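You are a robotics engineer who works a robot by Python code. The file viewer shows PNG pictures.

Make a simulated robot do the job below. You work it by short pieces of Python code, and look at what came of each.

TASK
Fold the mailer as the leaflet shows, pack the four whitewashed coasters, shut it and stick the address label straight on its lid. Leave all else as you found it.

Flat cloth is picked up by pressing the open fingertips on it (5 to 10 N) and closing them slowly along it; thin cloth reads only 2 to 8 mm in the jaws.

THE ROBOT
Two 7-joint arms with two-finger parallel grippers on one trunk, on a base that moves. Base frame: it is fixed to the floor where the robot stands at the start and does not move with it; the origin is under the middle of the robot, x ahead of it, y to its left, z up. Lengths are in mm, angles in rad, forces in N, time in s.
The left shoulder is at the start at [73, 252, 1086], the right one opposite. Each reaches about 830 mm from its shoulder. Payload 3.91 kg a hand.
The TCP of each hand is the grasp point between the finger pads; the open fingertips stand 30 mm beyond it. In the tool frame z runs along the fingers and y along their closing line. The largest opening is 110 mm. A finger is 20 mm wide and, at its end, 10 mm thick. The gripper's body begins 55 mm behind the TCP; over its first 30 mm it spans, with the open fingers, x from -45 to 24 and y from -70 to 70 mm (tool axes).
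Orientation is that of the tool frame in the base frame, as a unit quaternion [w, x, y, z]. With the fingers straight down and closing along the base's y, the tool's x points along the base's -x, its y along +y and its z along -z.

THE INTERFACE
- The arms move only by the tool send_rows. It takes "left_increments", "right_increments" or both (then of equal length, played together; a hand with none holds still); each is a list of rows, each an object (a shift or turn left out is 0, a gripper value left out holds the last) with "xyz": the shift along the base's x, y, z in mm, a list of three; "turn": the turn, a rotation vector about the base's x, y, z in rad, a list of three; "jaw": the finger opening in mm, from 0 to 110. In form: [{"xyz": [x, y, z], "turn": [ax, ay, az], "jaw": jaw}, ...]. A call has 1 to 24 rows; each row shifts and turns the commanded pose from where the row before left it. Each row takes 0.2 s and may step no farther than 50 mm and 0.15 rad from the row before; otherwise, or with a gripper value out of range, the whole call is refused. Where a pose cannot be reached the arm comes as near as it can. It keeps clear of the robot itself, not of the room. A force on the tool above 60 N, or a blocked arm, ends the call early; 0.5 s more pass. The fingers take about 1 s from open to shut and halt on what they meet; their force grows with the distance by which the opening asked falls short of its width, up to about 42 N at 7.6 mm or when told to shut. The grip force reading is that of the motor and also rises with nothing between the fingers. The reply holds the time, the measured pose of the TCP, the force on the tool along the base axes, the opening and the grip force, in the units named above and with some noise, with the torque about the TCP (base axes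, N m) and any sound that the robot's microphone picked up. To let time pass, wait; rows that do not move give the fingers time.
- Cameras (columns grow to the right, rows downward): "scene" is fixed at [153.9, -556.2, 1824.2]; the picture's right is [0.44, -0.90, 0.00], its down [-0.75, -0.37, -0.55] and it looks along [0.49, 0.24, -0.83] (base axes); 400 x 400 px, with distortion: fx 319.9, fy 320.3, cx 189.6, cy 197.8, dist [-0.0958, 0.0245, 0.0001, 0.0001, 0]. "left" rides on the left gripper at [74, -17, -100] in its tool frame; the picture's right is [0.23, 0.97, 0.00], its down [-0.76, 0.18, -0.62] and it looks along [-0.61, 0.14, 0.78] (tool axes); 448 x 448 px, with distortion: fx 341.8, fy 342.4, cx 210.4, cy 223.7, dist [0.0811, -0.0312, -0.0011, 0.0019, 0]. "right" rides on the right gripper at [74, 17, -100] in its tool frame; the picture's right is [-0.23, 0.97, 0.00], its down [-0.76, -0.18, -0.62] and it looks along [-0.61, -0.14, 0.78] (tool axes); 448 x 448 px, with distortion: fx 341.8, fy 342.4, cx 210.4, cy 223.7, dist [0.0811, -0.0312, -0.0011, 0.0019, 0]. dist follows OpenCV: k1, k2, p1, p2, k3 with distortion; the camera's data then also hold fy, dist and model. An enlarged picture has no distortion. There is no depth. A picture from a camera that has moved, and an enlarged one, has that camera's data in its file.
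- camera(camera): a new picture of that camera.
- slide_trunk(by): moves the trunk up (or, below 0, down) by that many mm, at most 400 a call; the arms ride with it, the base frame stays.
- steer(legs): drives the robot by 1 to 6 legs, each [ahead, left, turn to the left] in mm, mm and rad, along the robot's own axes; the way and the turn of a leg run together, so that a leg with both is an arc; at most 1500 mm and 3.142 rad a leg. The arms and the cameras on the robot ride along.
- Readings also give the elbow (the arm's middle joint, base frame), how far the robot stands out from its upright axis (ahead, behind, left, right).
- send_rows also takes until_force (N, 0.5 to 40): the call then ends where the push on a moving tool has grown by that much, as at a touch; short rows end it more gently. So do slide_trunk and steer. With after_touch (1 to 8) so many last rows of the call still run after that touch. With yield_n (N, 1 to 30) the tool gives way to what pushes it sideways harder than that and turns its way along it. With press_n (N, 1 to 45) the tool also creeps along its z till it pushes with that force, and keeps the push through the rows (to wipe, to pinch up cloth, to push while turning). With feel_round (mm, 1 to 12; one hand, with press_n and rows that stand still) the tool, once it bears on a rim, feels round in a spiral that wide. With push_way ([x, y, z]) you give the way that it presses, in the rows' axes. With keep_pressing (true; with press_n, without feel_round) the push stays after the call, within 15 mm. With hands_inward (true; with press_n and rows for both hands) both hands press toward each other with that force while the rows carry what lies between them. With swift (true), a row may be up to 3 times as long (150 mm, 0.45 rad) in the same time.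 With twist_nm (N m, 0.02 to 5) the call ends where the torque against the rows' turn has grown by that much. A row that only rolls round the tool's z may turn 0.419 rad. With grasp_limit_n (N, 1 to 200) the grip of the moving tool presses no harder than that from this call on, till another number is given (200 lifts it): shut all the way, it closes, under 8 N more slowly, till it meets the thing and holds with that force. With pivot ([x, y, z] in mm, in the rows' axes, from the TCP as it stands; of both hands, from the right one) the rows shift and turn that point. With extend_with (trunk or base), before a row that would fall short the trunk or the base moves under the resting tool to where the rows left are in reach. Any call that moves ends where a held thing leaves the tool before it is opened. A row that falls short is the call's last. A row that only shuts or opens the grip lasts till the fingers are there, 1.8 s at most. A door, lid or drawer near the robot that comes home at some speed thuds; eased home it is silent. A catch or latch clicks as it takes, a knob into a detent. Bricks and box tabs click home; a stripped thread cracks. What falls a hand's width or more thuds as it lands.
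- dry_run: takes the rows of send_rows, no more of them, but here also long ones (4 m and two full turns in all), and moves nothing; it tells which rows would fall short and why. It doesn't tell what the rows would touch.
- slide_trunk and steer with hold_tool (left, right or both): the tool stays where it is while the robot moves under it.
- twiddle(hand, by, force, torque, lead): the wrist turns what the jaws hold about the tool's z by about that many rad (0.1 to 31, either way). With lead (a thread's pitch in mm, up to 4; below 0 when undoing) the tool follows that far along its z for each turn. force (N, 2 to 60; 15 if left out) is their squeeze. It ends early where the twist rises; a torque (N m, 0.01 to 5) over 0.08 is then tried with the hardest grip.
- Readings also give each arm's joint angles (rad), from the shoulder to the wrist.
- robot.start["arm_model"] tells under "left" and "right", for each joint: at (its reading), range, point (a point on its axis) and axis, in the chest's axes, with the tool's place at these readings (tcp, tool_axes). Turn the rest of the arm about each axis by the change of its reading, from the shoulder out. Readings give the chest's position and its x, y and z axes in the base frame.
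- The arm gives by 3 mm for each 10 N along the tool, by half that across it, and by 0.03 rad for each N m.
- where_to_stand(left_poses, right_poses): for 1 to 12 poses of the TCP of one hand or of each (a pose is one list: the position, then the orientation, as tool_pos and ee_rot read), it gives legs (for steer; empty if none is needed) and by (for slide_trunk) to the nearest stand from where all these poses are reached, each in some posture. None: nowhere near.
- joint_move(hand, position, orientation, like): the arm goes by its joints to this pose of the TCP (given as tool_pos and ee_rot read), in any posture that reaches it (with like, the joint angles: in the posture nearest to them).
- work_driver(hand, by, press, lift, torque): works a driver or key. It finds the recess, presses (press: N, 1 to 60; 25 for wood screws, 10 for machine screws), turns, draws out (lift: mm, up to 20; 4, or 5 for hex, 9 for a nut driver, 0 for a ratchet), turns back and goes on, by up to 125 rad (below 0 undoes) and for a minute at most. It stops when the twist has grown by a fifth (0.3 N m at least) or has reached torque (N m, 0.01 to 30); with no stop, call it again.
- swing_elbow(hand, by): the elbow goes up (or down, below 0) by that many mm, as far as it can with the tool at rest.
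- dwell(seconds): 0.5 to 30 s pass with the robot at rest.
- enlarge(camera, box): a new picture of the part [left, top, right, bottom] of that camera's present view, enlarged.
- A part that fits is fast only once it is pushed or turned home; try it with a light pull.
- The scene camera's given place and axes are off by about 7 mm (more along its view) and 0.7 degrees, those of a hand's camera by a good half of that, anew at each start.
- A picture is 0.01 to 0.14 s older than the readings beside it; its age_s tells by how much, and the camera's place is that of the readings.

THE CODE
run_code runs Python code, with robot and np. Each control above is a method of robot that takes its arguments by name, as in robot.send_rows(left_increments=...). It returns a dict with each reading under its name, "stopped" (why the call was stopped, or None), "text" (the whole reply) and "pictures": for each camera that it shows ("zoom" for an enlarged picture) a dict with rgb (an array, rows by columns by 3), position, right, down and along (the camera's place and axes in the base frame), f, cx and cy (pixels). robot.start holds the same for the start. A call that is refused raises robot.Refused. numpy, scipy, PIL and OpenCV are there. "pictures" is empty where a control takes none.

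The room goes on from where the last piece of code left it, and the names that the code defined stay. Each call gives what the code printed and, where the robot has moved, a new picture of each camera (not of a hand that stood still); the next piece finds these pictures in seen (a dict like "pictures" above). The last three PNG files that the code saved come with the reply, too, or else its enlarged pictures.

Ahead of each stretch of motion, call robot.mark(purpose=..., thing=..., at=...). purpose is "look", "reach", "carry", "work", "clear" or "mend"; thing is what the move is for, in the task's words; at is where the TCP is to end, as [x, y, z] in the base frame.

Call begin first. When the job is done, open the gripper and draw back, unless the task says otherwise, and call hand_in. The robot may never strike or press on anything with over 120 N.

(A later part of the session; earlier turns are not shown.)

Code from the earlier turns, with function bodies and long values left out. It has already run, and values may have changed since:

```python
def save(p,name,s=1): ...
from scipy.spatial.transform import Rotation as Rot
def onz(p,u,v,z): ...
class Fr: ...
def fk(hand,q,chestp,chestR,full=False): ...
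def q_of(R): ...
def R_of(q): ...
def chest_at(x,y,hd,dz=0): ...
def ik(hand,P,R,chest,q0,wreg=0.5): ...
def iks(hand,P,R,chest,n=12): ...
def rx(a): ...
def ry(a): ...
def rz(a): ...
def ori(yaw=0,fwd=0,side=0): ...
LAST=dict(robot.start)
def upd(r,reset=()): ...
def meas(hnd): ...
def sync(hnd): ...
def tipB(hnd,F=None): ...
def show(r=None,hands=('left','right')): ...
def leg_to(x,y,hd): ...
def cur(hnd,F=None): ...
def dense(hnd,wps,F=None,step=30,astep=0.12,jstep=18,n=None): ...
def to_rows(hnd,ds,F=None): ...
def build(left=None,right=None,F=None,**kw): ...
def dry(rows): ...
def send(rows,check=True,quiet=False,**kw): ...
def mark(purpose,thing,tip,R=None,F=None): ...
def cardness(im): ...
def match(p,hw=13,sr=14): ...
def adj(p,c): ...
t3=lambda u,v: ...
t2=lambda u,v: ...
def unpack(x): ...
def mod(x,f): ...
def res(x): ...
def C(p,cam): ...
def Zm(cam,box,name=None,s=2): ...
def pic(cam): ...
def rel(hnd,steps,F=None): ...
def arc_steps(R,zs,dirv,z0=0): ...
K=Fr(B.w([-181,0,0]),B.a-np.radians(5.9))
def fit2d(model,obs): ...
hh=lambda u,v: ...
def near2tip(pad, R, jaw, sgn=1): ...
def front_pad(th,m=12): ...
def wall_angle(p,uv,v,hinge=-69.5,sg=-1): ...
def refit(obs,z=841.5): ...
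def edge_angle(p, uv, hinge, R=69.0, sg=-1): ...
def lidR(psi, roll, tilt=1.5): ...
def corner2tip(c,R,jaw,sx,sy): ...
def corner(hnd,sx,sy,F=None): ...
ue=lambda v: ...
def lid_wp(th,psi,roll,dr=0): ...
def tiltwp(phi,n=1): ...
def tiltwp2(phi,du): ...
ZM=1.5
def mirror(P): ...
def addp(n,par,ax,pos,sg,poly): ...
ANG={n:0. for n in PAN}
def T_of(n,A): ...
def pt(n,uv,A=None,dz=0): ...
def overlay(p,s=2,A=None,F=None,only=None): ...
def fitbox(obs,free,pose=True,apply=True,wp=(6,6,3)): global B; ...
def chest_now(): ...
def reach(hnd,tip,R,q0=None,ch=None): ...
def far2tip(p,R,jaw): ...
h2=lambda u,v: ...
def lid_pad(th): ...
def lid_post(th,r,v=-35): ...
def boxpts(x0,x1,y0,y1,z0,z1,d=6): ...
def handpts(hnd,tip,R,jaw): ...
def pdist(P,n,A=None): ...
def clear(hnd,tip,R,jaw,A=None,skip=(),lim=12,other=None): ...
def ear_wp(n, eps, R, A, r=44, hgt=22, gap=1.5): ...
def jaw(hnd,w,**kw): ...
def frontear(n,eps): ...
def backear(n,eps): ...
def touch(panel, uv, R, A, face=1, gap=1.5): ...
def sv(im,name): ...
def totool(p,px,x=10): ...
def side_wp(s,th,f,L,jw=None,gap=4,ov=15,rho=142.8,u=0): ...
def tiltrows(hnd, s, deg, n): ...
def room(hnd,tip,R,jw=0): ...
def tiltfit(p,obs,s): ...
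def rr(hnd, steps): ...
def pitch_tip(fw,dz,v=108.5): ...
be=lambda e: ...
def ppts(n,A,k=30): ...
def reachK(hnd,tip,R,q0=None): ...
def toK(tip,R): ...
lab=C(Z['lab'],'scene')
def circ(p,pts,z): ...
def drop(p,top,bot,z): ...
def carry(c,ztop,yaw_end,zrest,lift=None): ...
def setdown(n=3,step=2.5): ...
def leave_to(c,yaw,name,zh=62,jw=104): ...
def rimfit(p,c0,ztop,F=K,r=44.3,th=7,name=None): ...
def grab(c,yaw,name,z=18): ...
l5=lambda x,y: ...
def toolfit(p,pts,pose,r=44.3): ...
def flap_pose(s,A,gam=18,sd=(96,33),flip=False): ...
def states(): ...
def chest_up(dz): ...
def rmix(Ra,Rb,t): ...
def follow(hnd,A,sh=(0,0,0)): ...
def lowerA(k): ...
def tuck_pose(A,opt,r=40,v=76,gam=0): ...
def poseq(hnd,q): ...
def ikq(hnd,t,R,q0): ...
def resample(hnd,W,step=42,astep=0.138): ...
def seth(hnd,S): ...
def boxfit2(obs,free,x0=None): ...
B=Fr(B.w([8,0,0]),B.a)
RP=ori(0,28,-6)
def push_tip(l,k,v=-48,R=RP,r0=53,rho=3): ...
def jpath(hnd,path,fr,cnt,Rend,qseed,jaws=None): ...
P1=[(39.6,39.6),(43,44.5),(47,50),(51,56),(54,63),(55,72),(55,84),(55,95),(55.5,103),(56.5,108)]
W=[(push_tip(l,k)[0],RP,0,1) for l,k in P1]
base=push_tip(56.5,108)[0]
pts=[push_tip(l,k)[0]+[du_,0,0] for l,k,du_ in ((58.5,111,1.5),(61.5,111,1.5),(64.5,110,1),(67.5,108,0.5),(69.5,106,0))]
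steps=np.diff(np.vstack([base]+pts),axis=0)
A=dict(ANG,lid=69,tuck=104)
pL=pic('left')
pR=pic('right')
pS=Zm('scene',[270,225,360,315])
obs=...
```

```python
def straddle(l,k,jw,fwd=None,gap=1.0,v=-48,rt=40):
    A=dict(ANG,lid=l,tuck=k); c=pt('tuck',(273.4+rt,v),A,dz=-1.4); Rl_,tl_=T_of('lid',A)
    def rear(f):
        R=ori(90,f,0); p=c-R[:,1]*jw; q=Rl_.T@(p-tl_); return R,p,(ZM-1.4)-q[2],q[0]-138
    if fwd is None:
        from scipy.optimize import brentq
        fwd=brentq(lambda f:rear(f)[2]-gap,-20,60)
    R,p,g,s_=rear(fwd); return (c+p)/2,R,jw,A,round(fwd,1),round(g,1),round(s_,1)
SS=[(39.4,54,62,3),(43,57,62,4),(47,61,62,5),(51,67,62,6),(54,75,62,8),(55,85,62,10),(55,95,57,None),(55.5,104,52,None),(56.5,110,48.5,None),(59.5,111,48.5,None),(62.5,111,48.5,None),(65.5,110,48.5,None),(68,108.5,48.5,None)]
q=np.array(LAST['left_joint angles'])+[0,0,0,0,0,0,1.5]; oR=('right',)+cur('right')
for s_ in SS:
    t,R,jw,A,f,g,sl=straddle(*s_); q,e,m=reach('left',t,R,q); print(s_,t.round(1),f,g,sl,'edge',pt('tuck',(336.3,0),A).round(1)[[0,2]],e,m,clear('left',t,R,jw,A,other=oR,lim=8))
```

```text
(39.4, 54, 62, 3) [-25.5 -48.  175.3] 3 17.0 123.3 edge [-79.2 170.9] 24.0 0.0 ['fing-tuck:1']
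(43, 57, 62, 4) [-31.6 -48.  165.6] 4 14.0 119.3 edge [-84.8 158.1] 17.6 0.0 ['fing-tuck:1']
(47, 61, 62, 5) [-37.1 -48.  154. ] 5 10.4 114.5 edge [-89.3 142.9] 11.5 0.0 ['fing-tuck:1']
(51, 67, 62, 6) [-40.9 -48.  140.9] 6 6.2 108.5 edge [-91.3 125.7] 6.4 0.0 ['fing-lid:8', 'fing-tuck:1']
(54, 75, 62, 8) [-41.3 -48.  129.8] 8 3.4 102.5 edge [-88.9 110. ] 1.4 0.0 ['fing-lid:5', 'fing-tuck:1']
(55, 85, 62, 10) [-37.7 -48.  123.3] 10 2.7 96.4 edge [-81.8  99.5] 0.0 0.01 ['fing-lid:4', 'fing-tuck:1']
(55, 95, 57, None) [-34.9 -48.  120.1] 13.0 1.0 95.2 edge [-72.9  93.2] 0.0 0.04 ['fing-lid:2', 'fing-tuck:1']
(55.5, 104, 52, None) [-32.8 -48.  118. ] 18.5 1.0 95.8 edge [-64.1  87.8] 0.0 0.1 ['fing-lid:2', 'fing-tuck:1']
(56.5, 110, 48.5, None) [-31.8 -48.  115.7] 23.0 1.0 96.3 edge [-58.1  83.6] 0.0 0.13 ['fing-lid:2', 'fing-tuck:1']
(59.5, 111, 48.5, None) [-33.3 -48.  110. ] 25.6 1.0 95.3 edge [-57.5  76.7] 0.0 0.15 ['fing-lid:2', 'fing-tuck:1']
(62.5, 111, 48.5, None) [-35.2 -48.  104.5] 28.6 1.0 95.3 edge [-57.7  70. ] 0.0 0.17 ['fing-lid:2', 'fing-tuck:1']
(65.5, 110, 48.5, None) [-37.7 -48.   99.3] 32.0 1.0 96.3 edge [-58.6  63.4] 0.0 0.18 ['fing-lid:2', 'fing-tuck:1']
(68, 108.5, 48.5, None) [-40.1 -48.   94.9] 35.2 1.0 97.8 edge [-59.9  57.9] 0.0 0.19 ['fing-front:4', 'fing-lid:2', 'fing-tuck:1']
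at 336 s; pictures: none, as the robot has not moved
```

```python
def lean(t,R,lam=18):
    R2=Rot.from_rotvec(R[:,1]*np.radians(lam)).as_matrix()@R
    if R2[1,2]>0: R2=Rot.from_rotvec(-R[:,1]*np.radians(lam)).as_matrix()@R
    d=-7*R2[:,0]-3*R2[:,2]+3*R[:,2]; d[1]=0
    return t-d+[0,-5,0],R2
q=np.array(LAST['left_joint angles'])+[0,0,0,0,0,0,1.5]; ST=[]
for s_ in SS:
    t,R,jw,A,f,g,sl=straddle(*s_); t,R=lean(t,R); ST.append((t,R,jw,1)); q,e,m=reach('left',t,R,q); print(s_,t.round(1),e,m,clear('left',t,R,jw,A,other=oR,lim=6))
t0,R0_,_=cur('left'); tpre=ST[0][0]+[-1,0,12]; Rpre=ST[0][1]
W=[([-92,-49,88],R0_,0,1),([-112,-49,135],rmix(R0_,Rpre,.2),0,3),([-108,-50,182],rmix(R0_,Rpre,.5),0,4),([-70,-52,203],rmix(R0_,Rpre,.82),40,4),(tpre+[-8,0,8],rmix(R0_,Rpre,.96),58,2),(tpre,Rpre,62,1)]
print([clear('left',*a,other=oR) for a in dense('left',W)])
rows=build(left=W); print(dry(rows),[ (round(max(np.linalg.norm(x_['xyz']) for x_ in v)),round(max(np.linalg.norm(x_.get('turn',[0])) for x_ in v),3)) for v in rows.values()])
```

```text
(39.4, 54, 62, 3) [-25.6 -53.  177.6] 0.0 0.09 ['fing-tuck:1']
(43, 57, 62, 4) [-31.7 -53.  167.9] 0.0 0.15 ['fing-tuck:1']
(47, 61, 62, 5) [-37.3 -53.  156.3] 0.0 0.2 ['fing-tuck:1']
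(51, 67, 62, 6) [-41.1 -53.  143.2] 0.0 0.23 ['fing-tuck:1']
(54, 75, 62, 8) [-41.6 -53.  132.1] 0.0 0.25 ['fing-lid:4', 'fing-tuck:1']
(55, 85, 62, 10) [-38.1 -53.  125.6] 0.0 0.26 ['fing-lid:4', 'fing-tuck:1']
(55, 95, 57, None) [-35.4 -53.  122.4] 0.0 0.28 ['fing-lid:2', 'fing-tuck:1']
(55.5, 104, 52, None) [-33.5 -53.  120.2] 0.0 0.32 ['fing-lid:2', 'fing-tuck:1']
(56.5, 110, 48.5, None) [-32.7 -53.  117.8] 0.0 0.34 ['fing-lid:2', 'fing-tuck:1']
(59.5, 111, 48.5, None) [-34.3 -53.  112.1] 0.0 0.35 ['fing-lid:2', 'fing-tuck:1']
(62.5, 111, 48.5, None) [-36.3 -53.  106.6] 0.0 0.37 ['fing-lid:2', 'fing-tuck:1']
(65.5, 110, 48.5, None) [-38.9 -53.  101.2] 0.0 0.38 ['fing-lid:2', 'fing-tuck:1']
(68, 108.5, 48.5, None) [-41.4 -53.   96.8] 0.0 0.39 ['fing-front:4', 'fing-lid:2', 'fing-tuck:1']
[[], [], [], [], [], [], [], [], [], [], [], [], [], [], []]
(15, "left hand would fall short: row 10, 11, 12, 13, 14 (row 10: the arm would meet the robot's body; short by 4.0 mm and 0.052 rad; no clear posture reaches the last pose from here; it does with the base 100.0 mm ahead and 0.0 to the left; it does with the tool turned by [-0.105, -0.227, 0.087] rad about the base axes; with extend_with the robot looks for a place from which the rows are in reach)") [(24, np.float64(0.134))]
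at 336 s; pictures: scene
```

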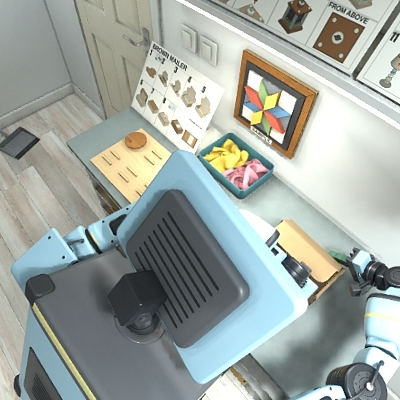

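```python
SS=[(39.4,54,62,16),(43,57,62,15),(47,61,62,14),(51,67,62,13),(54,75,62,12),(55,85,62,12),(55,95,57,14),(55.5,104,52,None),(56.5,110,48.5,None),(59.5,111,48.5,None),(62.5,111,48.5,None),(65.5,110,48.5,None),(68,108.5,48.5,None)]
LAM=28; ST=[]
for s_ in SS:
    t,R,jw,A,f,g,sl=straddle(*s_,v=-44); t,R=lean(t,R,LAM); ST.append((t,R,jw,1)); print(s_,t.round(1),g,clear('left',t,R,jw,A,other=oR,lim=6))
tpre=ST[0][0]+[-1,0,12]; Rpre=ST[0][1]
W=[([-92,-49,88],R0_,0,1),([-112,-47,135],rmix(R0_,Rpre,.2),0,3),([-108,-46,182],rmix(R0_,Rpre,.5),0,4),([-70,-48,203],rmix(R0_,Rpre,.82),40,4),(tpre+[-8,0,8],rmix(R0_,Rpre,.96),58,2),(tpre,Rpre,62,1)]
print([clear('left',*a,other=oR) for a in dense('left',W)])
rows=build(left=W+ST[:9]); print(dry(rows),[ (round(max(np.linalg.norm(x_['xyz']) for x_ in v)),round(max(np.linalg.norm(x_.get('turn',[0])) for x_ in v),3)) for v in rows.values()])
```

```text
(39.4, 54, 62, 16) [-27.7 -49.  185.7] 24.0 ['fing-tuck:0']
(43, 57, 62, 15) [-33.5 -49.  175. ] 20.6 ['fing-tuck:0']
(47, 61, 62, 14) [-38.8 -49.  162.3] 16.3 ['fing-tuck:0']
(51, 67, 62, 13) [-42.3 -49.  148.2] 11.2 ['fing-tuck:0']
(54, 75, 62, 12) [-42.4 -49.  135.5] 6.4 ['fing-tuck:0']
(55, 85, 62, 12) [-38.6 -49.  127.9] 4.2 ['fing-lid:5', 'fing-tuck:1']
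(55, 95, 57, 14) [-35.9 -49.  124.1] 1.6 ['fing-lid:2', 'fing-tuck:1']
(55.5, 104, 52, None) [-33.9 -49.  121.4] 1.0 ['fing-lid:2', 'fing-tuck:1']
(56.5, 110, 48.5, None) [-33.2 -49.  119. ] 1.0 ['fing-lid:2', 'fing-tuck:1']
(59.5, 111, 48.5, None) [-34.8 -49.  113.3] 1.0 ['fing-lid:2', 'fing-tuck:1']
(62.5, 111, 48.5, None) [-37.  -49.  107.7] 1.0 ['fing-lid:2', 'fing-tuck:1']
(65.5, 110, 48.5, None) [-39.6 -49.  102.3] 1.0 ['fing-lid:2', 'fing-tuck:1']
(68, 108.5, 48.5, None) [-42.2 -49.   97.8] 1.0 ['fing-front:3', 'fing-lid:2', 'fing-tuck:1']
[[], [], [], [], [], [], [], [], [], [], [], [], [], [], ['fing-tuck:10']]
(24, 'every row is in reach') [(24, np.float64(0.131))]
at 336 s; pictures: scene
```

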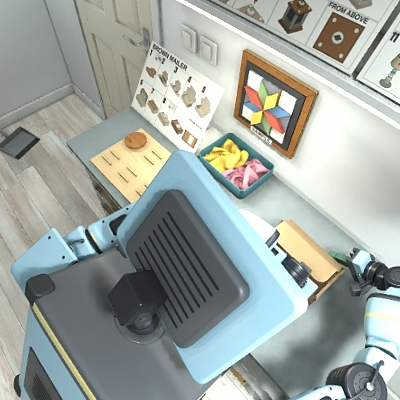

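```python
mark('mend','mailer tuck flap',ST[8][0],ST[8][1])
r=send(rows); show(None,('right',)); print(ST[8][0].round(1))
A=dict(ANG,lid=56.5,tuck=110)
pL=pic('left'); pR=pic('right'); sv(overlay(pL,A=A),'a.png'); pS=Zm('scene',[270,225,360,315]); sv(overlay(pS,A=A),'c.png')
```

```text
stopped: None ["left joints allow a turn about the tool's z of: [2.618, -3.316]"]
  left tip [-34.5 -50.6 120.1] z [ 0.34 -0.47 -0.82] y [-0.92  0.   -0.38] F [-3.6  0.2  2.1] jaw 48.7 g 1.4 q [ 2.24  0.05 -1.58  1.35 -1.64  1.02 -0.38]
  right tip [ 80.  -48.4  56.9] z [ 0.01  0.82 -0.57] y [-0.2   0.56  0.8 ] F [ 3.2 -0.  -0.1] jaw 0.2 g 1.9 q [ 1.98  0.51 -1.51  0.75  2.45 -1.26 -0.09]
[-33.2 -49.  119. ]
at 341 s; pictures: scene, left, a.png, c.png
```

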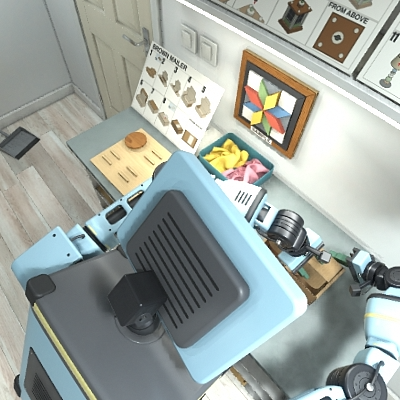

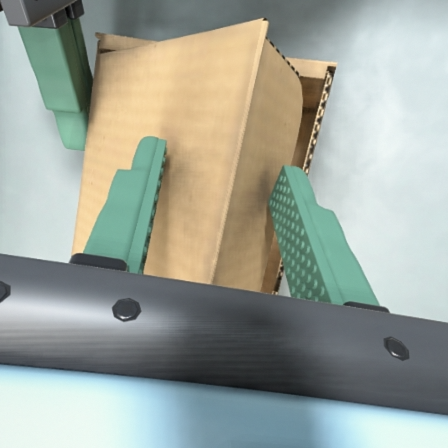

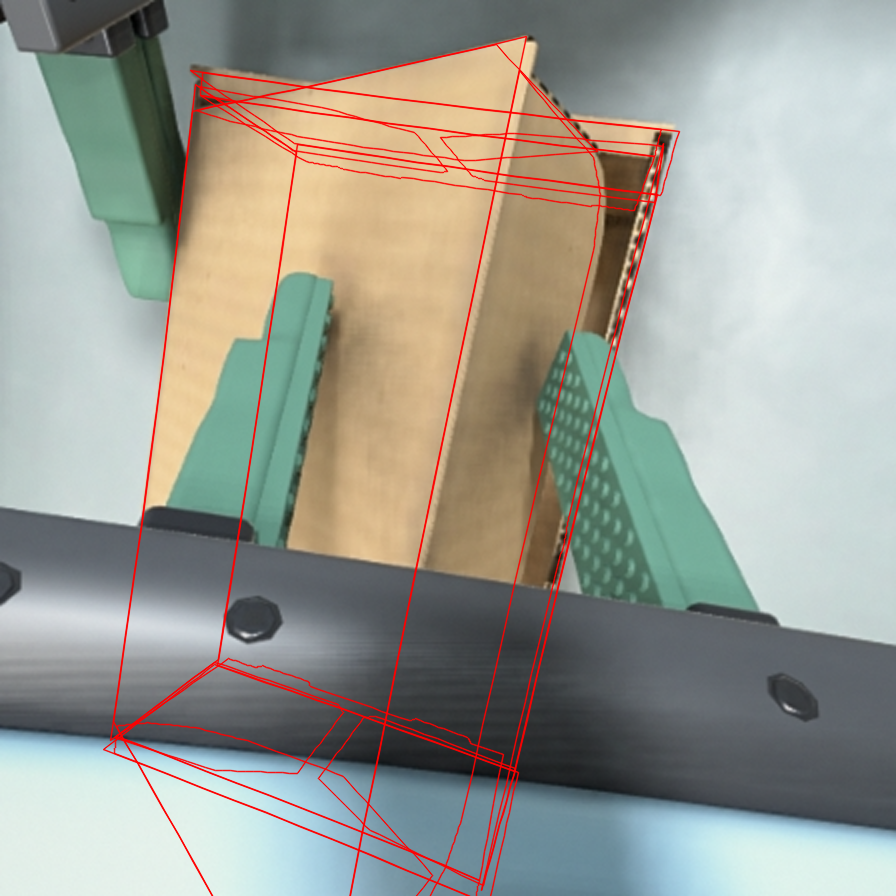

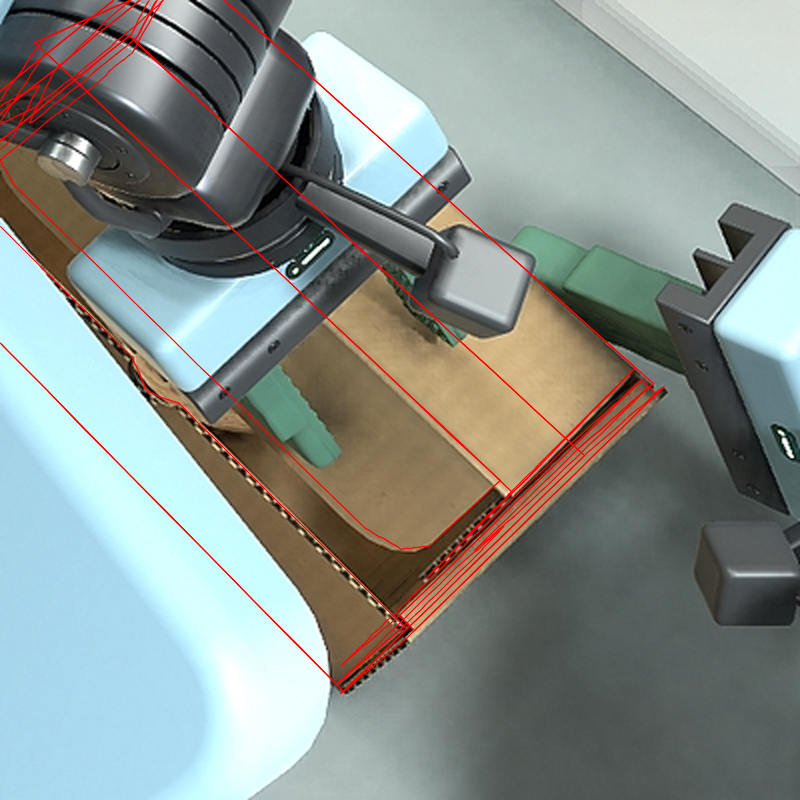

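```python
def relrows(hnd,poses):
    out=[]
    for a,b in zip(poses[:-1],poses[1:]):
        pa=B.w(a[0]-30*a[1][:,2]); pb=B.w(b[0]-30*b[1][:,2])
        row={'xyz':[round(float(x),3) for x in pb-pa],'turn':[round(float(x),5) for x in B.d(Rot.from_matrix(b[1]@a[1].T).as_rotvec())]}
        if abs(b[2]-a[2])>1e-6: row['jaw']=float(b[2])
        out.append(row)
    return {hnd:out}
mark('work','mailer tuck flap',ST[12][0],ST[12][1])
r=send(relrows('left',ST[8:])); show(None,('right',)); print(ST[12][0].round(1))
A=dict(ANG,lid=68,tuck=108)
pL=pic('left'); sv(overlay(pL,A=A),'a.png'); pS=Zm('scene',[270,225,360,315]); sv(overlay(pS,A=A),'c.png')
```

```text
stopped: None ["left joints allow a turn about the tool's z of: [3.142, -3.84]"]
  left tip [-40.9 -49.6  98.3] z [ 0.51 -0.46 -0.73] y [-0.82  0.   -0.57] F [-0.9  0.6  2.4] jaw 49.0 g 1.4 q [ 2.26  0.09 -1.7   1.56 -1.98  0.9  -0.1 ]
  right tip [ 79.7 -48.1  57.1] z [ 0.01  0.82 -0.57] y [-0.2   0.56  0.8 ] F [ 2.4 -0.1  0. ] jaw 0.2 g 2.4 q [ 1.99  0.51 -1.51  0.75  2.45 -1.26 -0.09]
[-42.2 -49.   97.8]
at 342 s; pictures: scene, left, a.png, c.png
```

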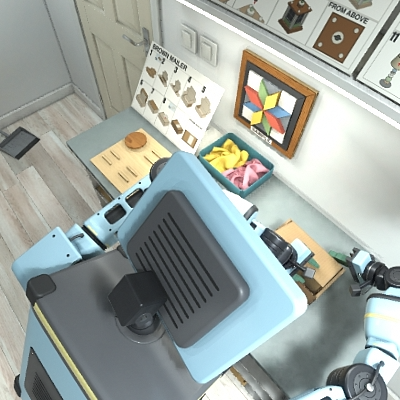

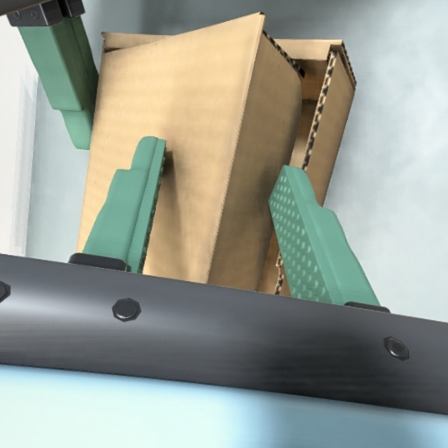

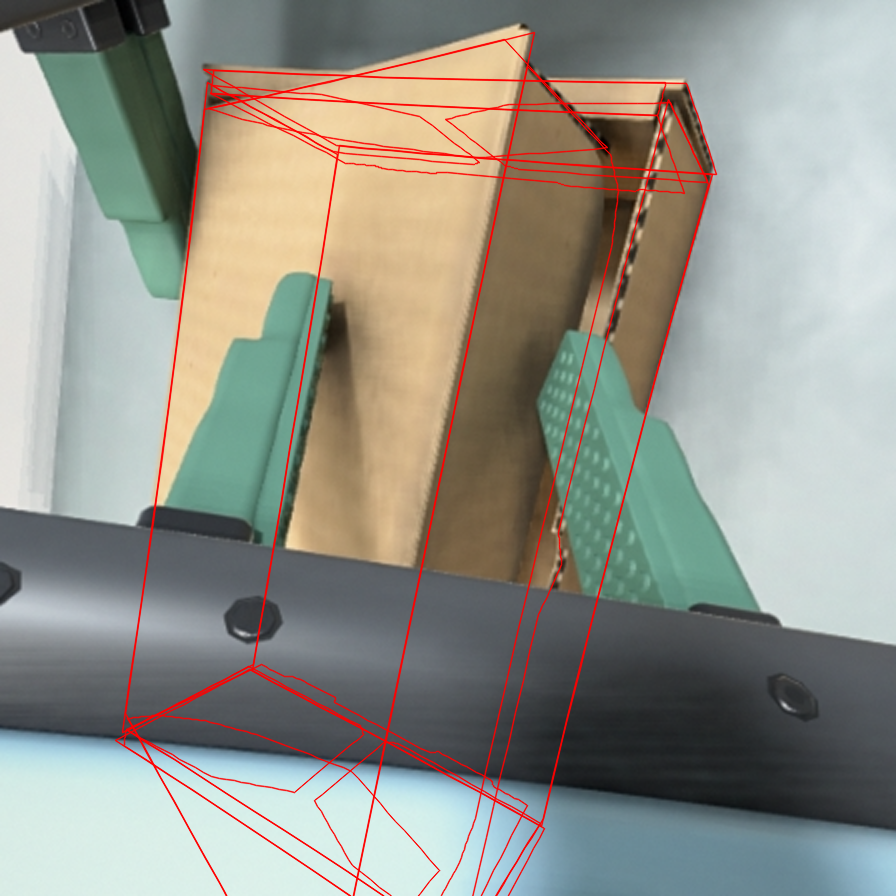

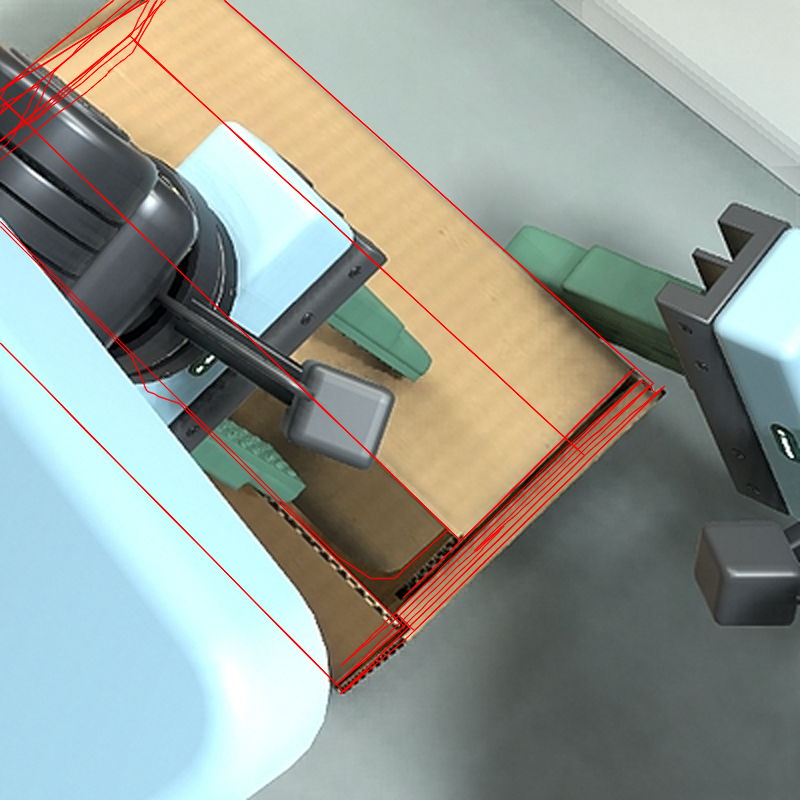

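```python
def bylid(l,fwd,jw,s_=97.8,gap=1.0,v=-44):
    A=dict(ANG,lid=l); p=pt('lid',(138+s_,v),A,dz=-1.4-gap); R=ori(90,fwd,0); t,R=lean(p+R[:,1]*jw/2,R,LAM); return t,R,jw
print(bylid(68,35.2,48.5)[0].round(1),ST[12][0].round(1))
P4=[(68,35.2,48.5),(69,29,48.5),(70,23,55),(72,20,63),(76,19,63),(81,19,63),(86,19,63),(90,19,63),(91.5,19,63)]
PS=[bylid(*p) for p in P4]
for p,a in zip(P4,PS): print(p,a[0].round(1),clear('left',*a,dict(ANG,lid=p[0],tuck=float(np.interp(p[0],[68,90],[104,90]))),lim=9))
mark('work','mailer lid',PS[-1][0],PS[-1][1])
r=send(relrows('left',PS)); show(None,('right',))
ANG.update(lid=90,tuck=89)
pL=pic('left'); pR=pic('right'); sv(overlay(pL),'a.png'); pS=Zm('scene',[270,225,360,315]); sv(overlay(pS),'c.png')
```

```text
[-42.2 -49.   97.9] [-42.2 -49.   97.8]
(68, 35.2, 48.5) [-42.2 -49.   97.9] ['fing-front:4', 'fing-lid:2', 'fing-tuck:0']
(69, 29, 48.5) [-43.9 -49.   98.7] ['fing-front:8', 'fing-lid:2', 'fing-tuck:1']
(70, 23, 55) [-48.3 -49.   98.3] ['fing-lid:2']
(72, 20, 63) [-53.6 -49.   95.1] ['fing-lid:2']
(76, 19, 63) [-55.8 -49.   89.2] ['fing-lid:2']
(81, 19, 63) [-57.7 -49.   80.9] ['fing-lid:1']
(86, 19, 63) [-58.9 -49.   72.4] ['fing-lid:1']
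(90, 19, 63) [-59.3 -49.   65.6] ['fing-lid:1']
(91.5, 19, 63) [-59.3 -49.   63. ] ['fing-lid:1']
stopped: None ["left joints allow a turn about the tool's z of: [2.618, -3.316]"]
  left tip [-58.4 -48.8  63.5] z [ 0.29 -0.46 -0.84] y [-0.94  0.   -0.33] F [-0.2  0.2  4.3] jaw 63.4 g 0.9 q [ 2.18  0.07 -1.65  1.44 -1.69  0.95 -0.28]
  right tip [ 79.4 -47.9  56.9] z [ 0.01  0.82 -0.57] y [-0.2   0.56  0.8 ] F [-0.3 -0.4  0.1] jaw 0.2 g 2.2 q [ 1.99  0.51 -1.51  0.75  2.45 -1.26 -0.09]
at 344 s; pictures: scene, left, a.png, c.png
```

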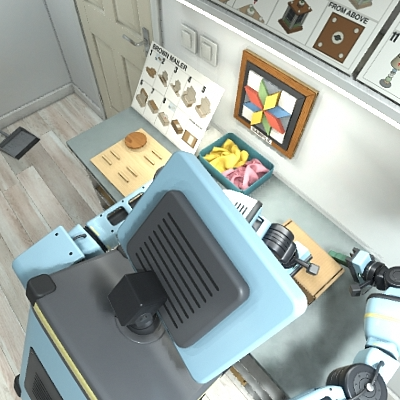

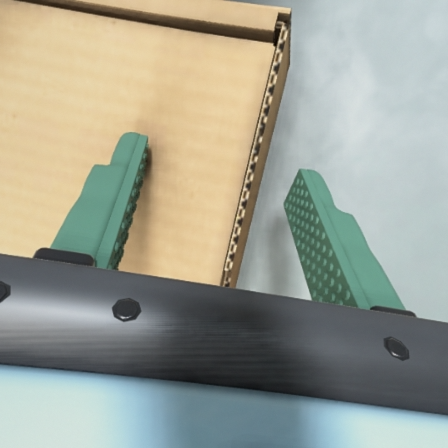

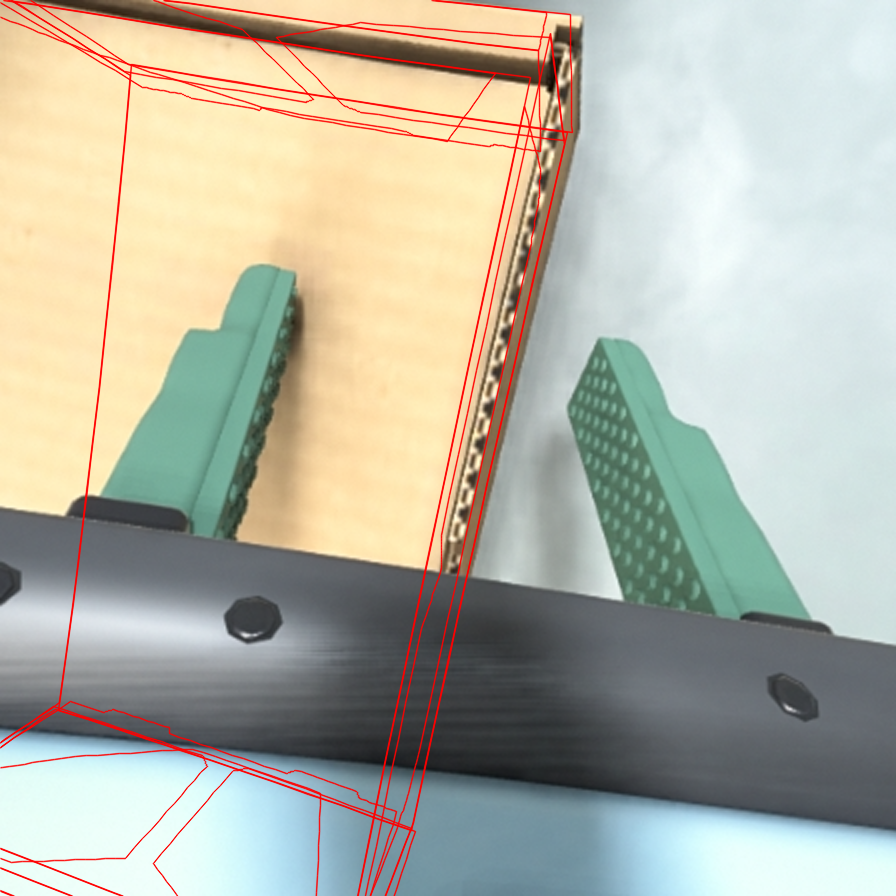

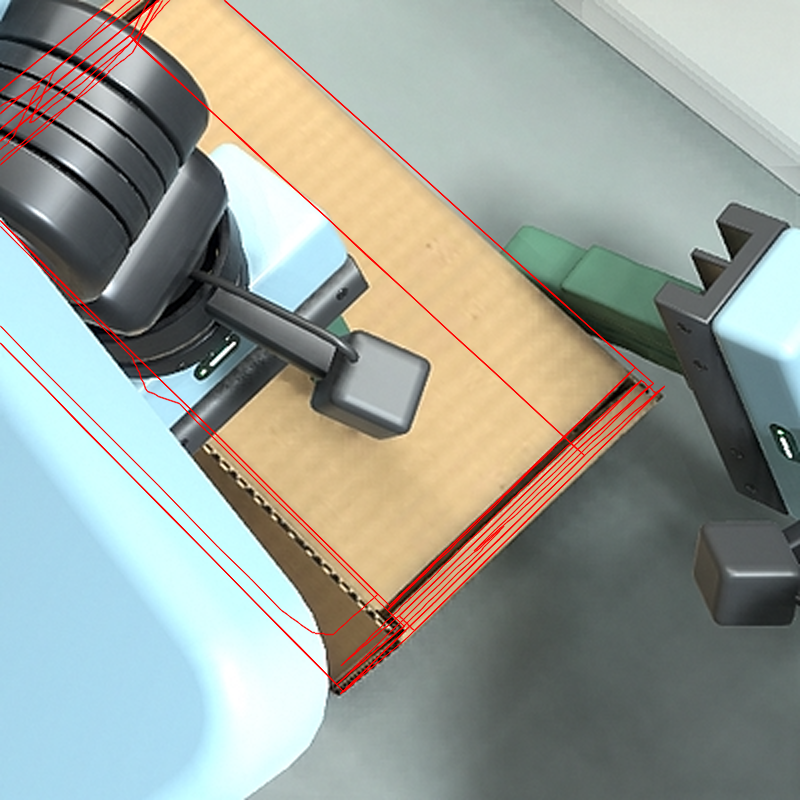

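```python
t0,R0_,_=cur('left')
mark('clear','mailer lid',t0+[-8,14,42],R0_)
r=send(rr('left',[([0,0,8],),([-3,5,16],),([-5,9,20],)])); show(None,('right',))
r=upd(robot.dwell(seconds=1.0))
pL=pic('left'); pR=pic('right'); sv(overlay(pL),'a.png'); sv(overlay(pR),'b.png'); pS=Zm('scene',[270,225,360,315]); sv(overlay(pS),'c.png')
```

```text
stopped: None ["left joints allow a turn about the tool's z of: [2.618, -3.316]"]
  left tip [-65.5 -35.7 106.9] z [ 0.29 -0.46 -0.84] y [-0.94  0.   -0.33] F [-0.1 -0.3 -0.2] jaw 63.4 g 0.0 q [ 2.26  0.11 -1.61  1.49 -1.61  1.01 -0.28]
  right tip [ 79.7 -48.2  56.8] z [ 0.01  0.82 -0.57] y [-0.2   0.56  0.8 ] F [0.  0.1 0.8] jaw 0.2 g 1.6 q [ 1.99  0.51 -1.51  0.76  2.45 -1.26 -0.08]
at 346 s; pictures: scene, left, a.png, b.png, c.png
```

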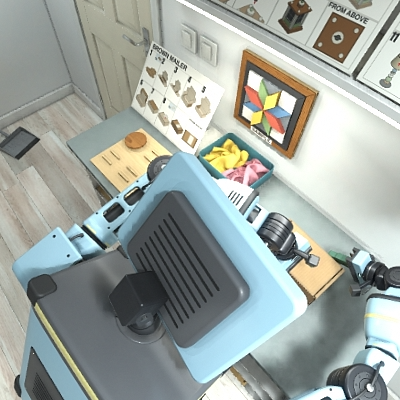

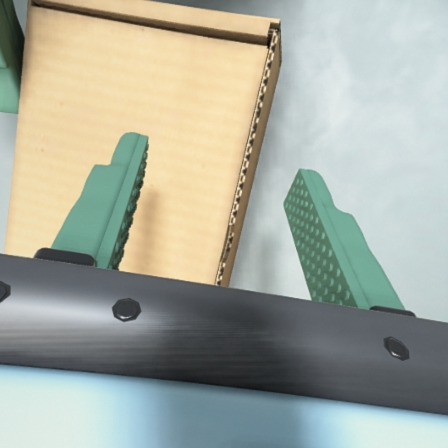

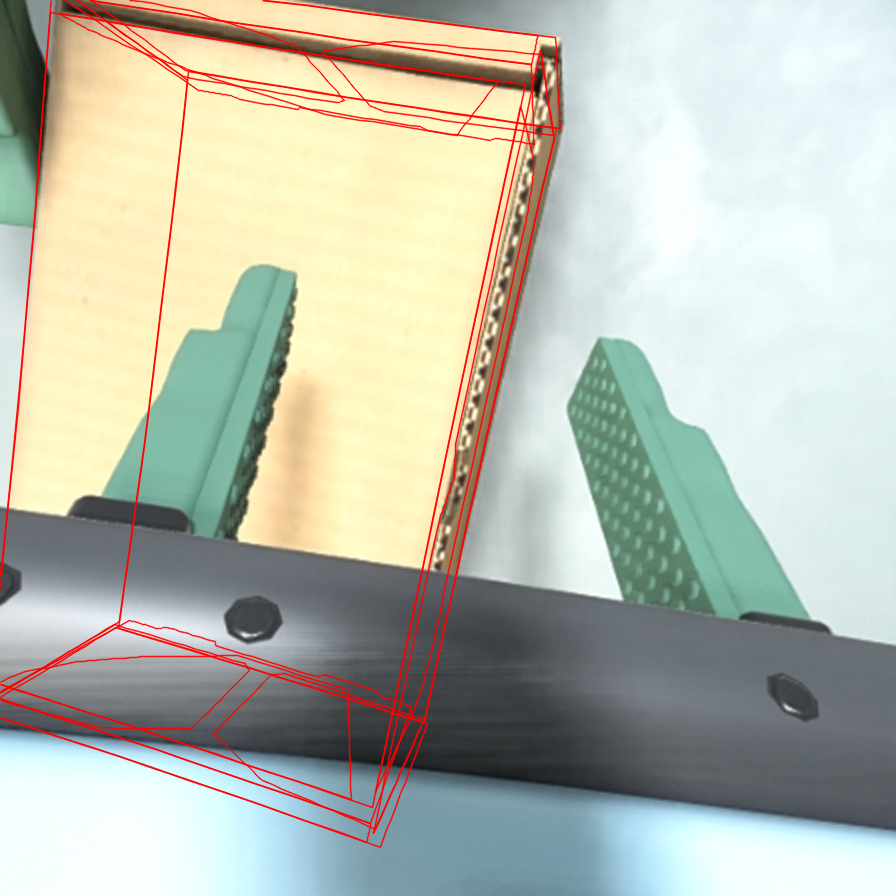

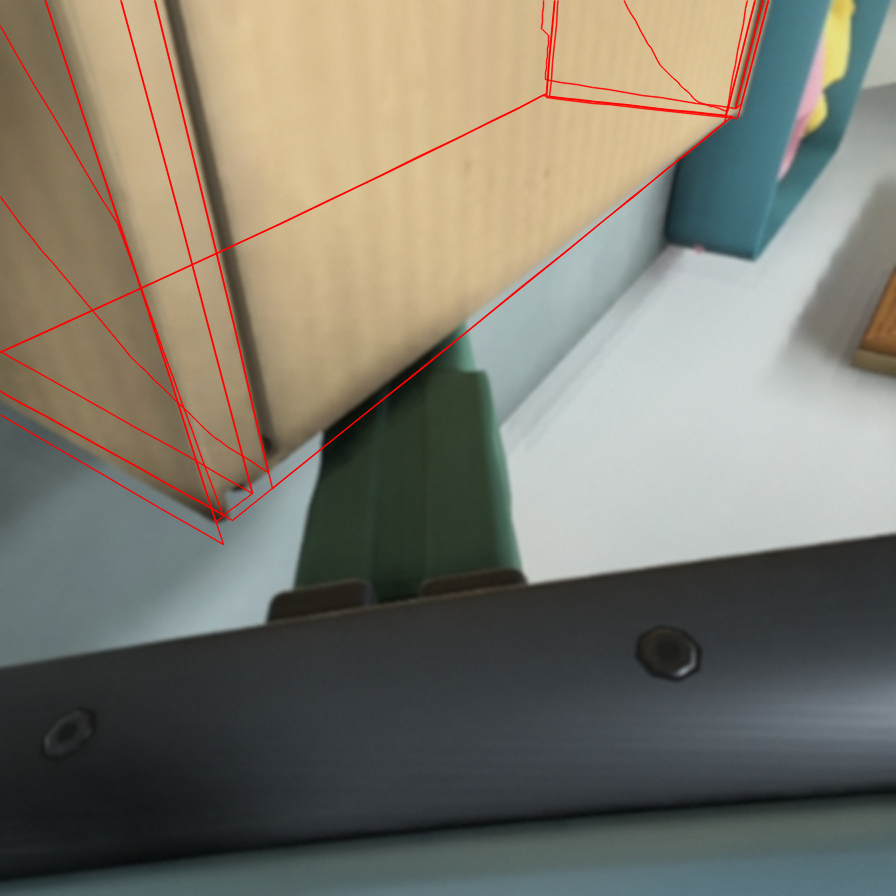

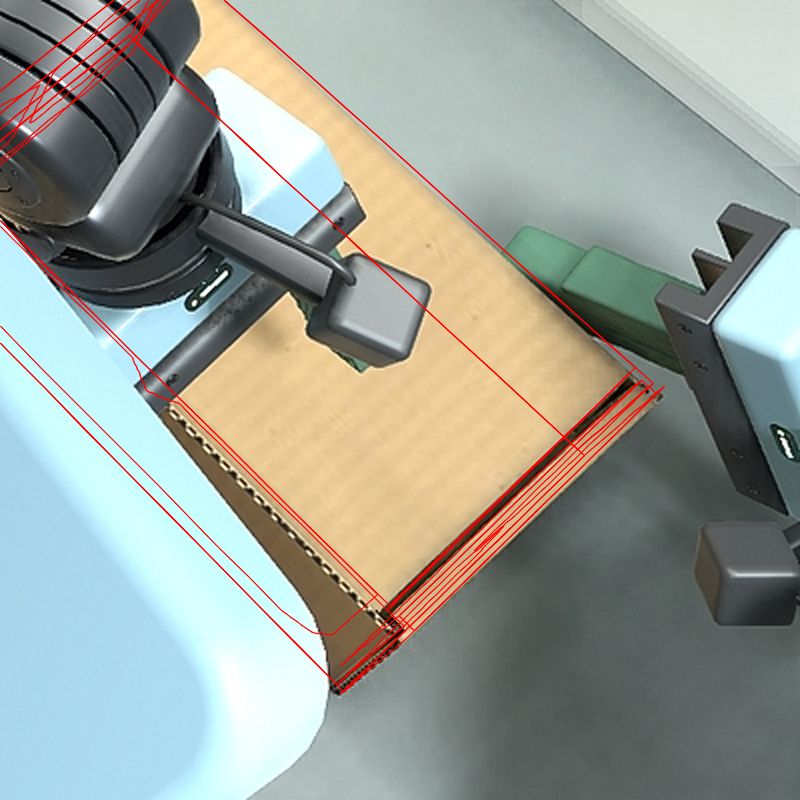

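```python
obs=[('outR',(70.8,-183.3),pS,hh(660,396)),('front',(-138.8,-110.5),pS,hh(400,633)),('outR',(-70.8,-113.6),pS,hh(339,694)),('outR',(-70.8,-183.3),pL,hh(560,40)),('outR',(70.8,-183.3),pR,hh(220,522)),('front',(-138.8,-110.5),pL,hh(551,62))]
fitbox(obs,['front'],apply=True); print('B in K',K.l(B.o).round(1),np.degrees(B.a-K.a).round(1))
for z_ in (78,83):
    LC=np.array([K.l(onz(lab,*q,840+z_)) for q in [(211,75),(302,165),(137,284),(49,191)]]); print(z_,LC.round(1).tolist(),np.linalg.norm(LC-np.roll(LC,-1,0),axis=1).round(1))
print('printer front top edge',[K.l(onz(lab,*q,840+82)).round(1) for q in [(76,140),(205,270),(74,156),(191,272)]])
def labR(a,tilt=0):
    z=np.array([np.cos(np.radians(a)),-np.sin(np.radians(a)),0]); y=np.array([0,0,-1.]); return ry(tilt)@np.c_[np.cross(y,z),y,z]
for a in (20,35,50,65):
    R=labR(a); t=np.array([48,420,82.])
    q,e,m=reachK('left',t,R,[2,1,-2,2,-2,0.5,0]); q2,e2,m2=reachK('left',t-R[:,2]*60,R,q); q3,e3,m3=reach('left',[-42,-2,88],labR(a,8),q)
    print(a,q,e,m,'|',q2,e2,m2,'|',q3,e3,m3)
zl=Zm('scene',[172,105,215,148],'a.png'); save(lab,'b.png',2)
```

```text
shift [-1.3  0.2 -0.4] {'front': np.float64(90.7)} res [[0.4, -2.1], [-1.1, -1.1], [-1.5, 0.8], [1.1, 0.4], [-0.3, 1.8], [0.2, -2.0]]
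B in K [303.4 -17.4   0. ] -2.7
78 [[154.1, 445.7, 78.0], [153.9, 366.5, 78.0], [40.8, 366.6, 78.0], [40.0, 443.2, 78.0]] [ 79.2 113.1  76.6 114.2]
83 [[152.1, 442.8, 83.0], [151.9, 364.0, 83.0], [39.4, 364.1, 83.0], [38.6, 440.3, 83.0]] [ 78.8 112.5  76.2 113.6]
printer front top edge [array([ 69.5, 457.8,  82. ]), array([ 71.7, 347.9,  82. ]), array([ 62.4, 450.1,  82. ]), array([ 65.4, 351.7,  82. ])]
20 [ 0.13  2.02 -0.85  2.51 -1.54 -1.33 -2.09] 7.6 0.0 | [-0.1   2.13 -0.98  2.51 -1.71 -1.65 -2.08] 7.3 0.0 | [ 0.65 -0.4  -0.39  1.88 -2.86  0.64 -2.06] 53.5 0.0
35 [ 0.69  1.96 -1.2   2.39 -1.9  -0.98 -1.73] 0.0 0.12 | [ 0.66  2.06 -1.38  2.35 -2.05 -1.19 -1.66] 0.0 0.16 | [ 0.72 -0.4  -0.38  1.9  -2.86  0.85 -2.  ] 7.7 0.0
50 [ 0.4   2.01 -0.91  2.22 -2.16 -1.1  -1.44] 0.0 0.29 | [ 0.48  2.06 -1.12  2.14 -2.27 -1.28 -1.4 ] 0.0 0.38 | [ 1.07  0.12 -0.71  1.83 -2.53  0.65 -1.56] 0.0 0.33
65 [ 0.14  2.05 -0.63  2.04 -2.36 -1.26 -1.25] 0.0 0.47 | [ 0.22  2.05 -0.81  1.92 -2.43 -1.43 -1.21] 0.0 0.43 | [-1.15  2.57  1.35  1.82 -1.31 -0.17 -1.86] 43.9 0.0
at 346 s; pictures: a.png, b.png
```

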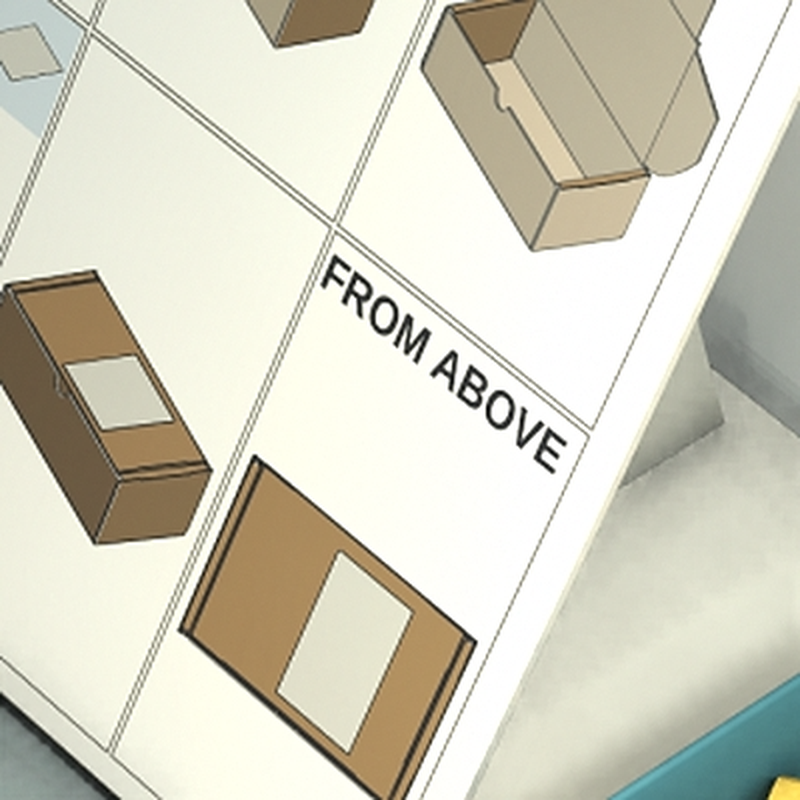

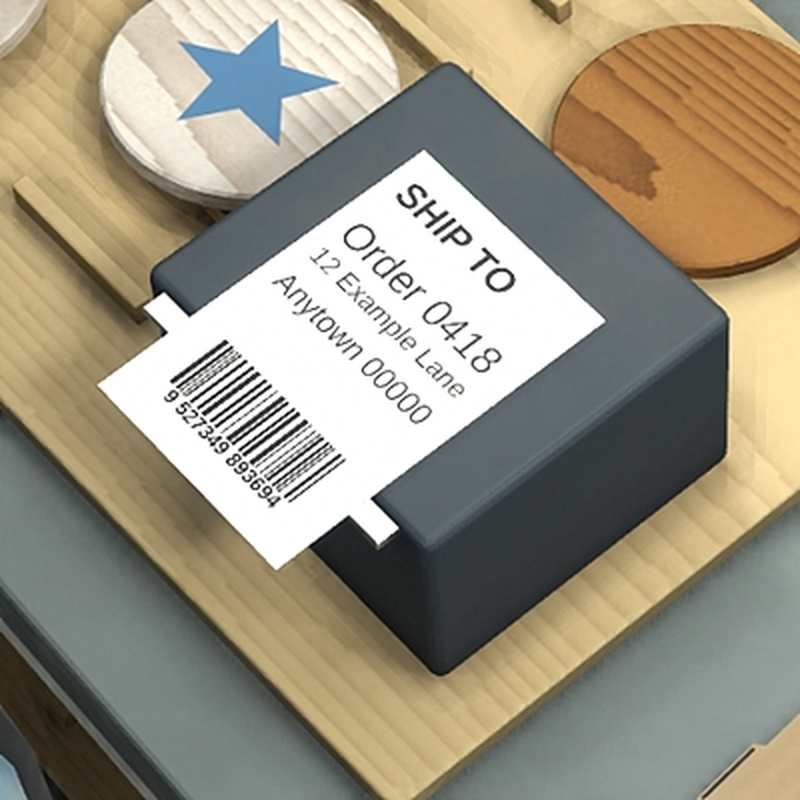

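```python
def fromK(t,R): return B.l(K.w(t)),B.R.T@K.R@R
def room2(hnd,tip,R,jw=0):
    H=handpts(hnd,np.array(tip,float),R,jw); out={}
    for k,v in H.items():
        P=K.l(B.w(v))
        for nm,lo,hi in (('printer',[62,344,0],[180,463,84]),('label',[38,362,76],[70,444,85]),('board',[28,318,0],[290,805,27]),('counter',[0,-360,-40],[525,1000,0])):
            d=np.linalg.norm(np.maximum(0,np.maximum(np.array(lo)-P,P-np.array(hi))),axis=1).min()
            if d<25: out[k+'-'+nm]=int(d)
    return out
RL=labR(50); tK=np.array([50,408,82.])
pre,Rpre=fromK(tK-RL[:,2]*52+[0,0,20],RL)
path=[B.l(K.w(p)) for p in ([190,60,140],[80,250,165],[15,400,140])]+[pre]
WL=jpath('left',path,[.2,.55,.88,1],[4,6,6,3],Rpre,[1.6,1.5,-1.9,2.1,-2.0,-1.0,-1.2],[50,34,30,30])
WL=resample('left',WL,step=36); 
RH=ori(0,5,25); t0r,R0r,_=cur('right')
WR=[(t0r+[6,-6,8],R0r,0,1),([84,-80,105],rmix(R0r,RH,.35),0,3),([38,-100,125],RH,0,4)]
for a in WL: print(K.l(B.w(a[0])).round(),a[2],clear('left',*a[:3]),room2('left',*a[:3]))
print([clear('right',*a) for a in dense('right',WR)])
rows=build(left=WL,right=WR); print(dry(rows),[ (round(max(np.linalg.norm(x_['xyz']) for x_ in v)),round(max(np.linalg.norm(x_.get('turn',[0])) for x_ in v),3)) for v in rows.values()])
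```

```text
[224. -19. 116.] 59.3 [] {}
[210.  13. 126.] 55.6 [] {}
[197.  44. 135.] 51.8 [] {}
[181.  76. 142.] 48.7 [] {}
[163. 106. 146.] 46.1 [] {}
[145. 137. 150.] 43.5 [] {}
[128. 168. 154.] 40.9 [] {}
[110. 199. 158.] 38.3 [] {}
[ 92. 229. 162.] 35.7 [] {}
[ 75. 261. 163.] 33.7 [] {}
[ 61. 293. 158.] 32.8 [] {}
[ 47. 326. 152.] 32.0 [] {}
[ 33. 358. 147.] 31.1 [] {}
[ 19. 391. 142.] 30.3 [] {}
[ 16. 420. 124.] 30.0 [] {'fing-label': 21}
[ 17. 448. 102.] 30.0 [] {'fing-label': 17}
[['fing-back:6', 'fing-lid:6'], ['fing-back:8', 'fing-lid:8'], [], [], [], [], [], []]
(16, 'left hand would fall short: row 7, 8, 9, 10, 11, 12, 13, 14 (row 7: joint 4 at its end (1 is at the shoulder); short by 16.0 mm and 0.035 rad; another posture of the arm reaches the last pose; with extend_with the robot looks for a place from which the rows are in reach)') [(38, np.float64(0.134)), (17, np.float64(0.091))]
at 346 s; pictures: scene
```

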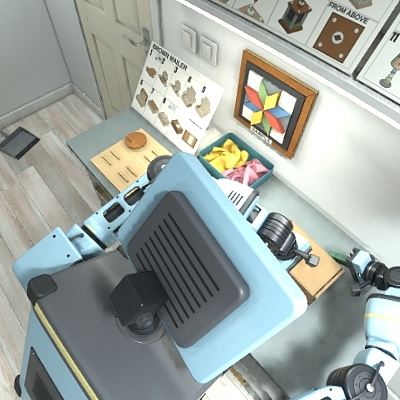

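```python
qa=np.array(LAST['left_joint angles'])
for seed in ([1.6,1.5,-1.9,2.1,-2.0,-1.0,-1.2],[2.2,1.8,-2.2,2.1,-1.5,-1.0,-1.2]):
    qb,e,m=ikq('left',pre,Rpre,seed); print(qb.round(2),e,m, K.l(fk('left',qb,*chest_now(),full=True)[2][3]).round())
print(K.l(LAST['left_elbow']).round())
for f in np.linspace(0,1,9):
    t,R=poseq('left',qa+(qb-qa)*f); print(round(f,2),K.l(B.w(t)).round(),R[:,2].round(2),R[:,0].round(2),room2('left',t,R,30))
```

```text
[ 0.57  2.09 -1.13  2.22 -2.25 -1.21 -1.37] 0.0007946533843038767 0.29633754724150263 [-245.  634.  386.]
[ 0.57  2.09 -1.13  2.22 -2.25 -1.21 -1.37] 0.0007946862185646758 0.2963375512851356 [-245.  634.  386.]
[ 81. 348. 290.]
0.0 [237. -51. 108.] [ 0.29 -0.46 -0.84] [-0.15 -0.89  0.44] {}
0.12 [278.   4.  74.] [ 0.34 -0.66 -0.67] [-0.17 -0.74  0.65] {}
0.25 [303.  87.  36.] [ 0.47 -0.74 -0.49] [-0.2  -0.62  0.76] {'fing-counter': 17}
0.38 [300. 188.   1.] [ 0.62 -0.72 -0.33] [-0.26 -0.58  0.77] {'fing-counter': 0, 'body-printer': 18, 'body-board': 0, 'body-counter': 0, 'wrist-printer': 0, 'wrist-board': 0, 'wrist-counter': 7}
0.5 [267. 291. -21.] [ 0.74 -0.64 -0.21] [-0.34 -0.62  0.7 ] {'fing-printer': 17, 'fing-board': 0, 'fing-counter': 0, 'body-printer': 0, 'body-board': 0, 'body-counter': 0, 'cam-printer': 0, 'cam-board': 18, 'wrist-printer': 0, 'wrist-label': 0, 'wrist-board': 0, 'wrist-counter': 0}
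0.62 [209. 378. -19.] [ 0.81 -0.57 -0.12] [-0.42 -0.71  0.57] {'fing-printer': 0, 'fing-board': 0, 'fing-counter': 0, 'body-printer': 0, 'body-board': 0, 'body-counter': 0, 'cam-printer': 0, 'cam-label': 0, 'cam-board': 0, 'wrist-printer': 0, 'wrist-board': 0, 'wrist-counter': 0}
0.75 [141. 436.   7.] [ 0.83 -0.56 -0.06] [-0.5  -0.78  0.37] {'fing-printer': 0, 'fing-board': 0, 'fing-counter': 0, 'body-printer': 4, 'body-board': 0, 'body-counter': 0, 'cam-label': 23, 'wrist-board': 0, 'wrist-counter': 0}
0.88 [ 75. 458.  51.] [ 0.78 -0.62 -0.02] [-0.61 -0.78  0.17] {'fing-printer': 0, 'fing-label': 9, 'fing-board': 0, 'fing-counter': 16, 'body-board': 0, 'body-counter': 0}
1.0 [ 17. 448. 102.] [ 0.68 -0.73 -0.  ] [-0.73 -0.68  0.  ] {'fing-label': 17}
at 346 s; pictures: none, as the robot has not moved
```

```python
t0,R0_,_=cur('left'); KB=lambda p:B.l(K.w(p))
WL=[(KB([228,10,145]),rmix(R0_,Rpre,.35),50,3),(KB([205,130,168]),rmix(R0_,Rpre,.8),38,4),(KB([170,280,172]),Rpre,30,4),(KB([95,415,168]),Rpre,30,4),(KB([32,458,140]),Rpre,30,3),(pre,Rpre,30,2)]
for a in dense('left',WL): print(K.l(B.w(a[0])).round(),a[2],clear('left',*a[:3]),room2('left',*a[:3]))
rows=build(left=WL,right=WR); print(dry(rows),[ (round(max(np.linalg.norm(x_['xyz']) for x_ in v)),round(max(np.linalg.norm(x_.get('turn',[0])) for x_ in v),3)) for v in rows.values()])
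```

```text
[235. -30. 119.] 58.666666666666664 [] {}
[231. -10. 132.] 54.333333333333336 [] {}
[228.  10. 145.] 50.0 [] {}
[222.  40. 151.] 47.0 [] {}
[217.  70. 156.] 44.0 [] {}
[211. 100. 162.] 41.0 [] {}
[205. 130. 168.] 38.0 [] {}
[196. 167. 169.] 36.0 [] {}
[187. 205. 170.] 34.0 [] {}
[179. 243. 171.] 32.0 [] {}
[170. 280. 172.] 30.0 [] {'wrist-label': 22}
[151. 314. 171.] 30.0 [] {'body-label': 24}
[133. 348. 170.] 30.0 [] {'body-printer': 24, 'body-label': 23}
[114. 381. 169.] 30.0 [] {'body-printer': 23, 'body-label': 22}
[ 95. 415. 168.] 30.0 [] {}
[ 74. 429. 159.] 30.0 [] {}
[ 53. 444. 149.] 30.0 [] {}
[ 32. 458. 140.] 30.0 [] {}
[ 24. 453. 121.] 30.0 [] {'fing-label': 19}
[ 17. 448. 102.] 30.0 [] {'fing-label': 17}
(20, 'every row is in reach') [(39, np.float64(0.149)), (17, np.float64(0.091))]
at 346 s; pictures: scene
```

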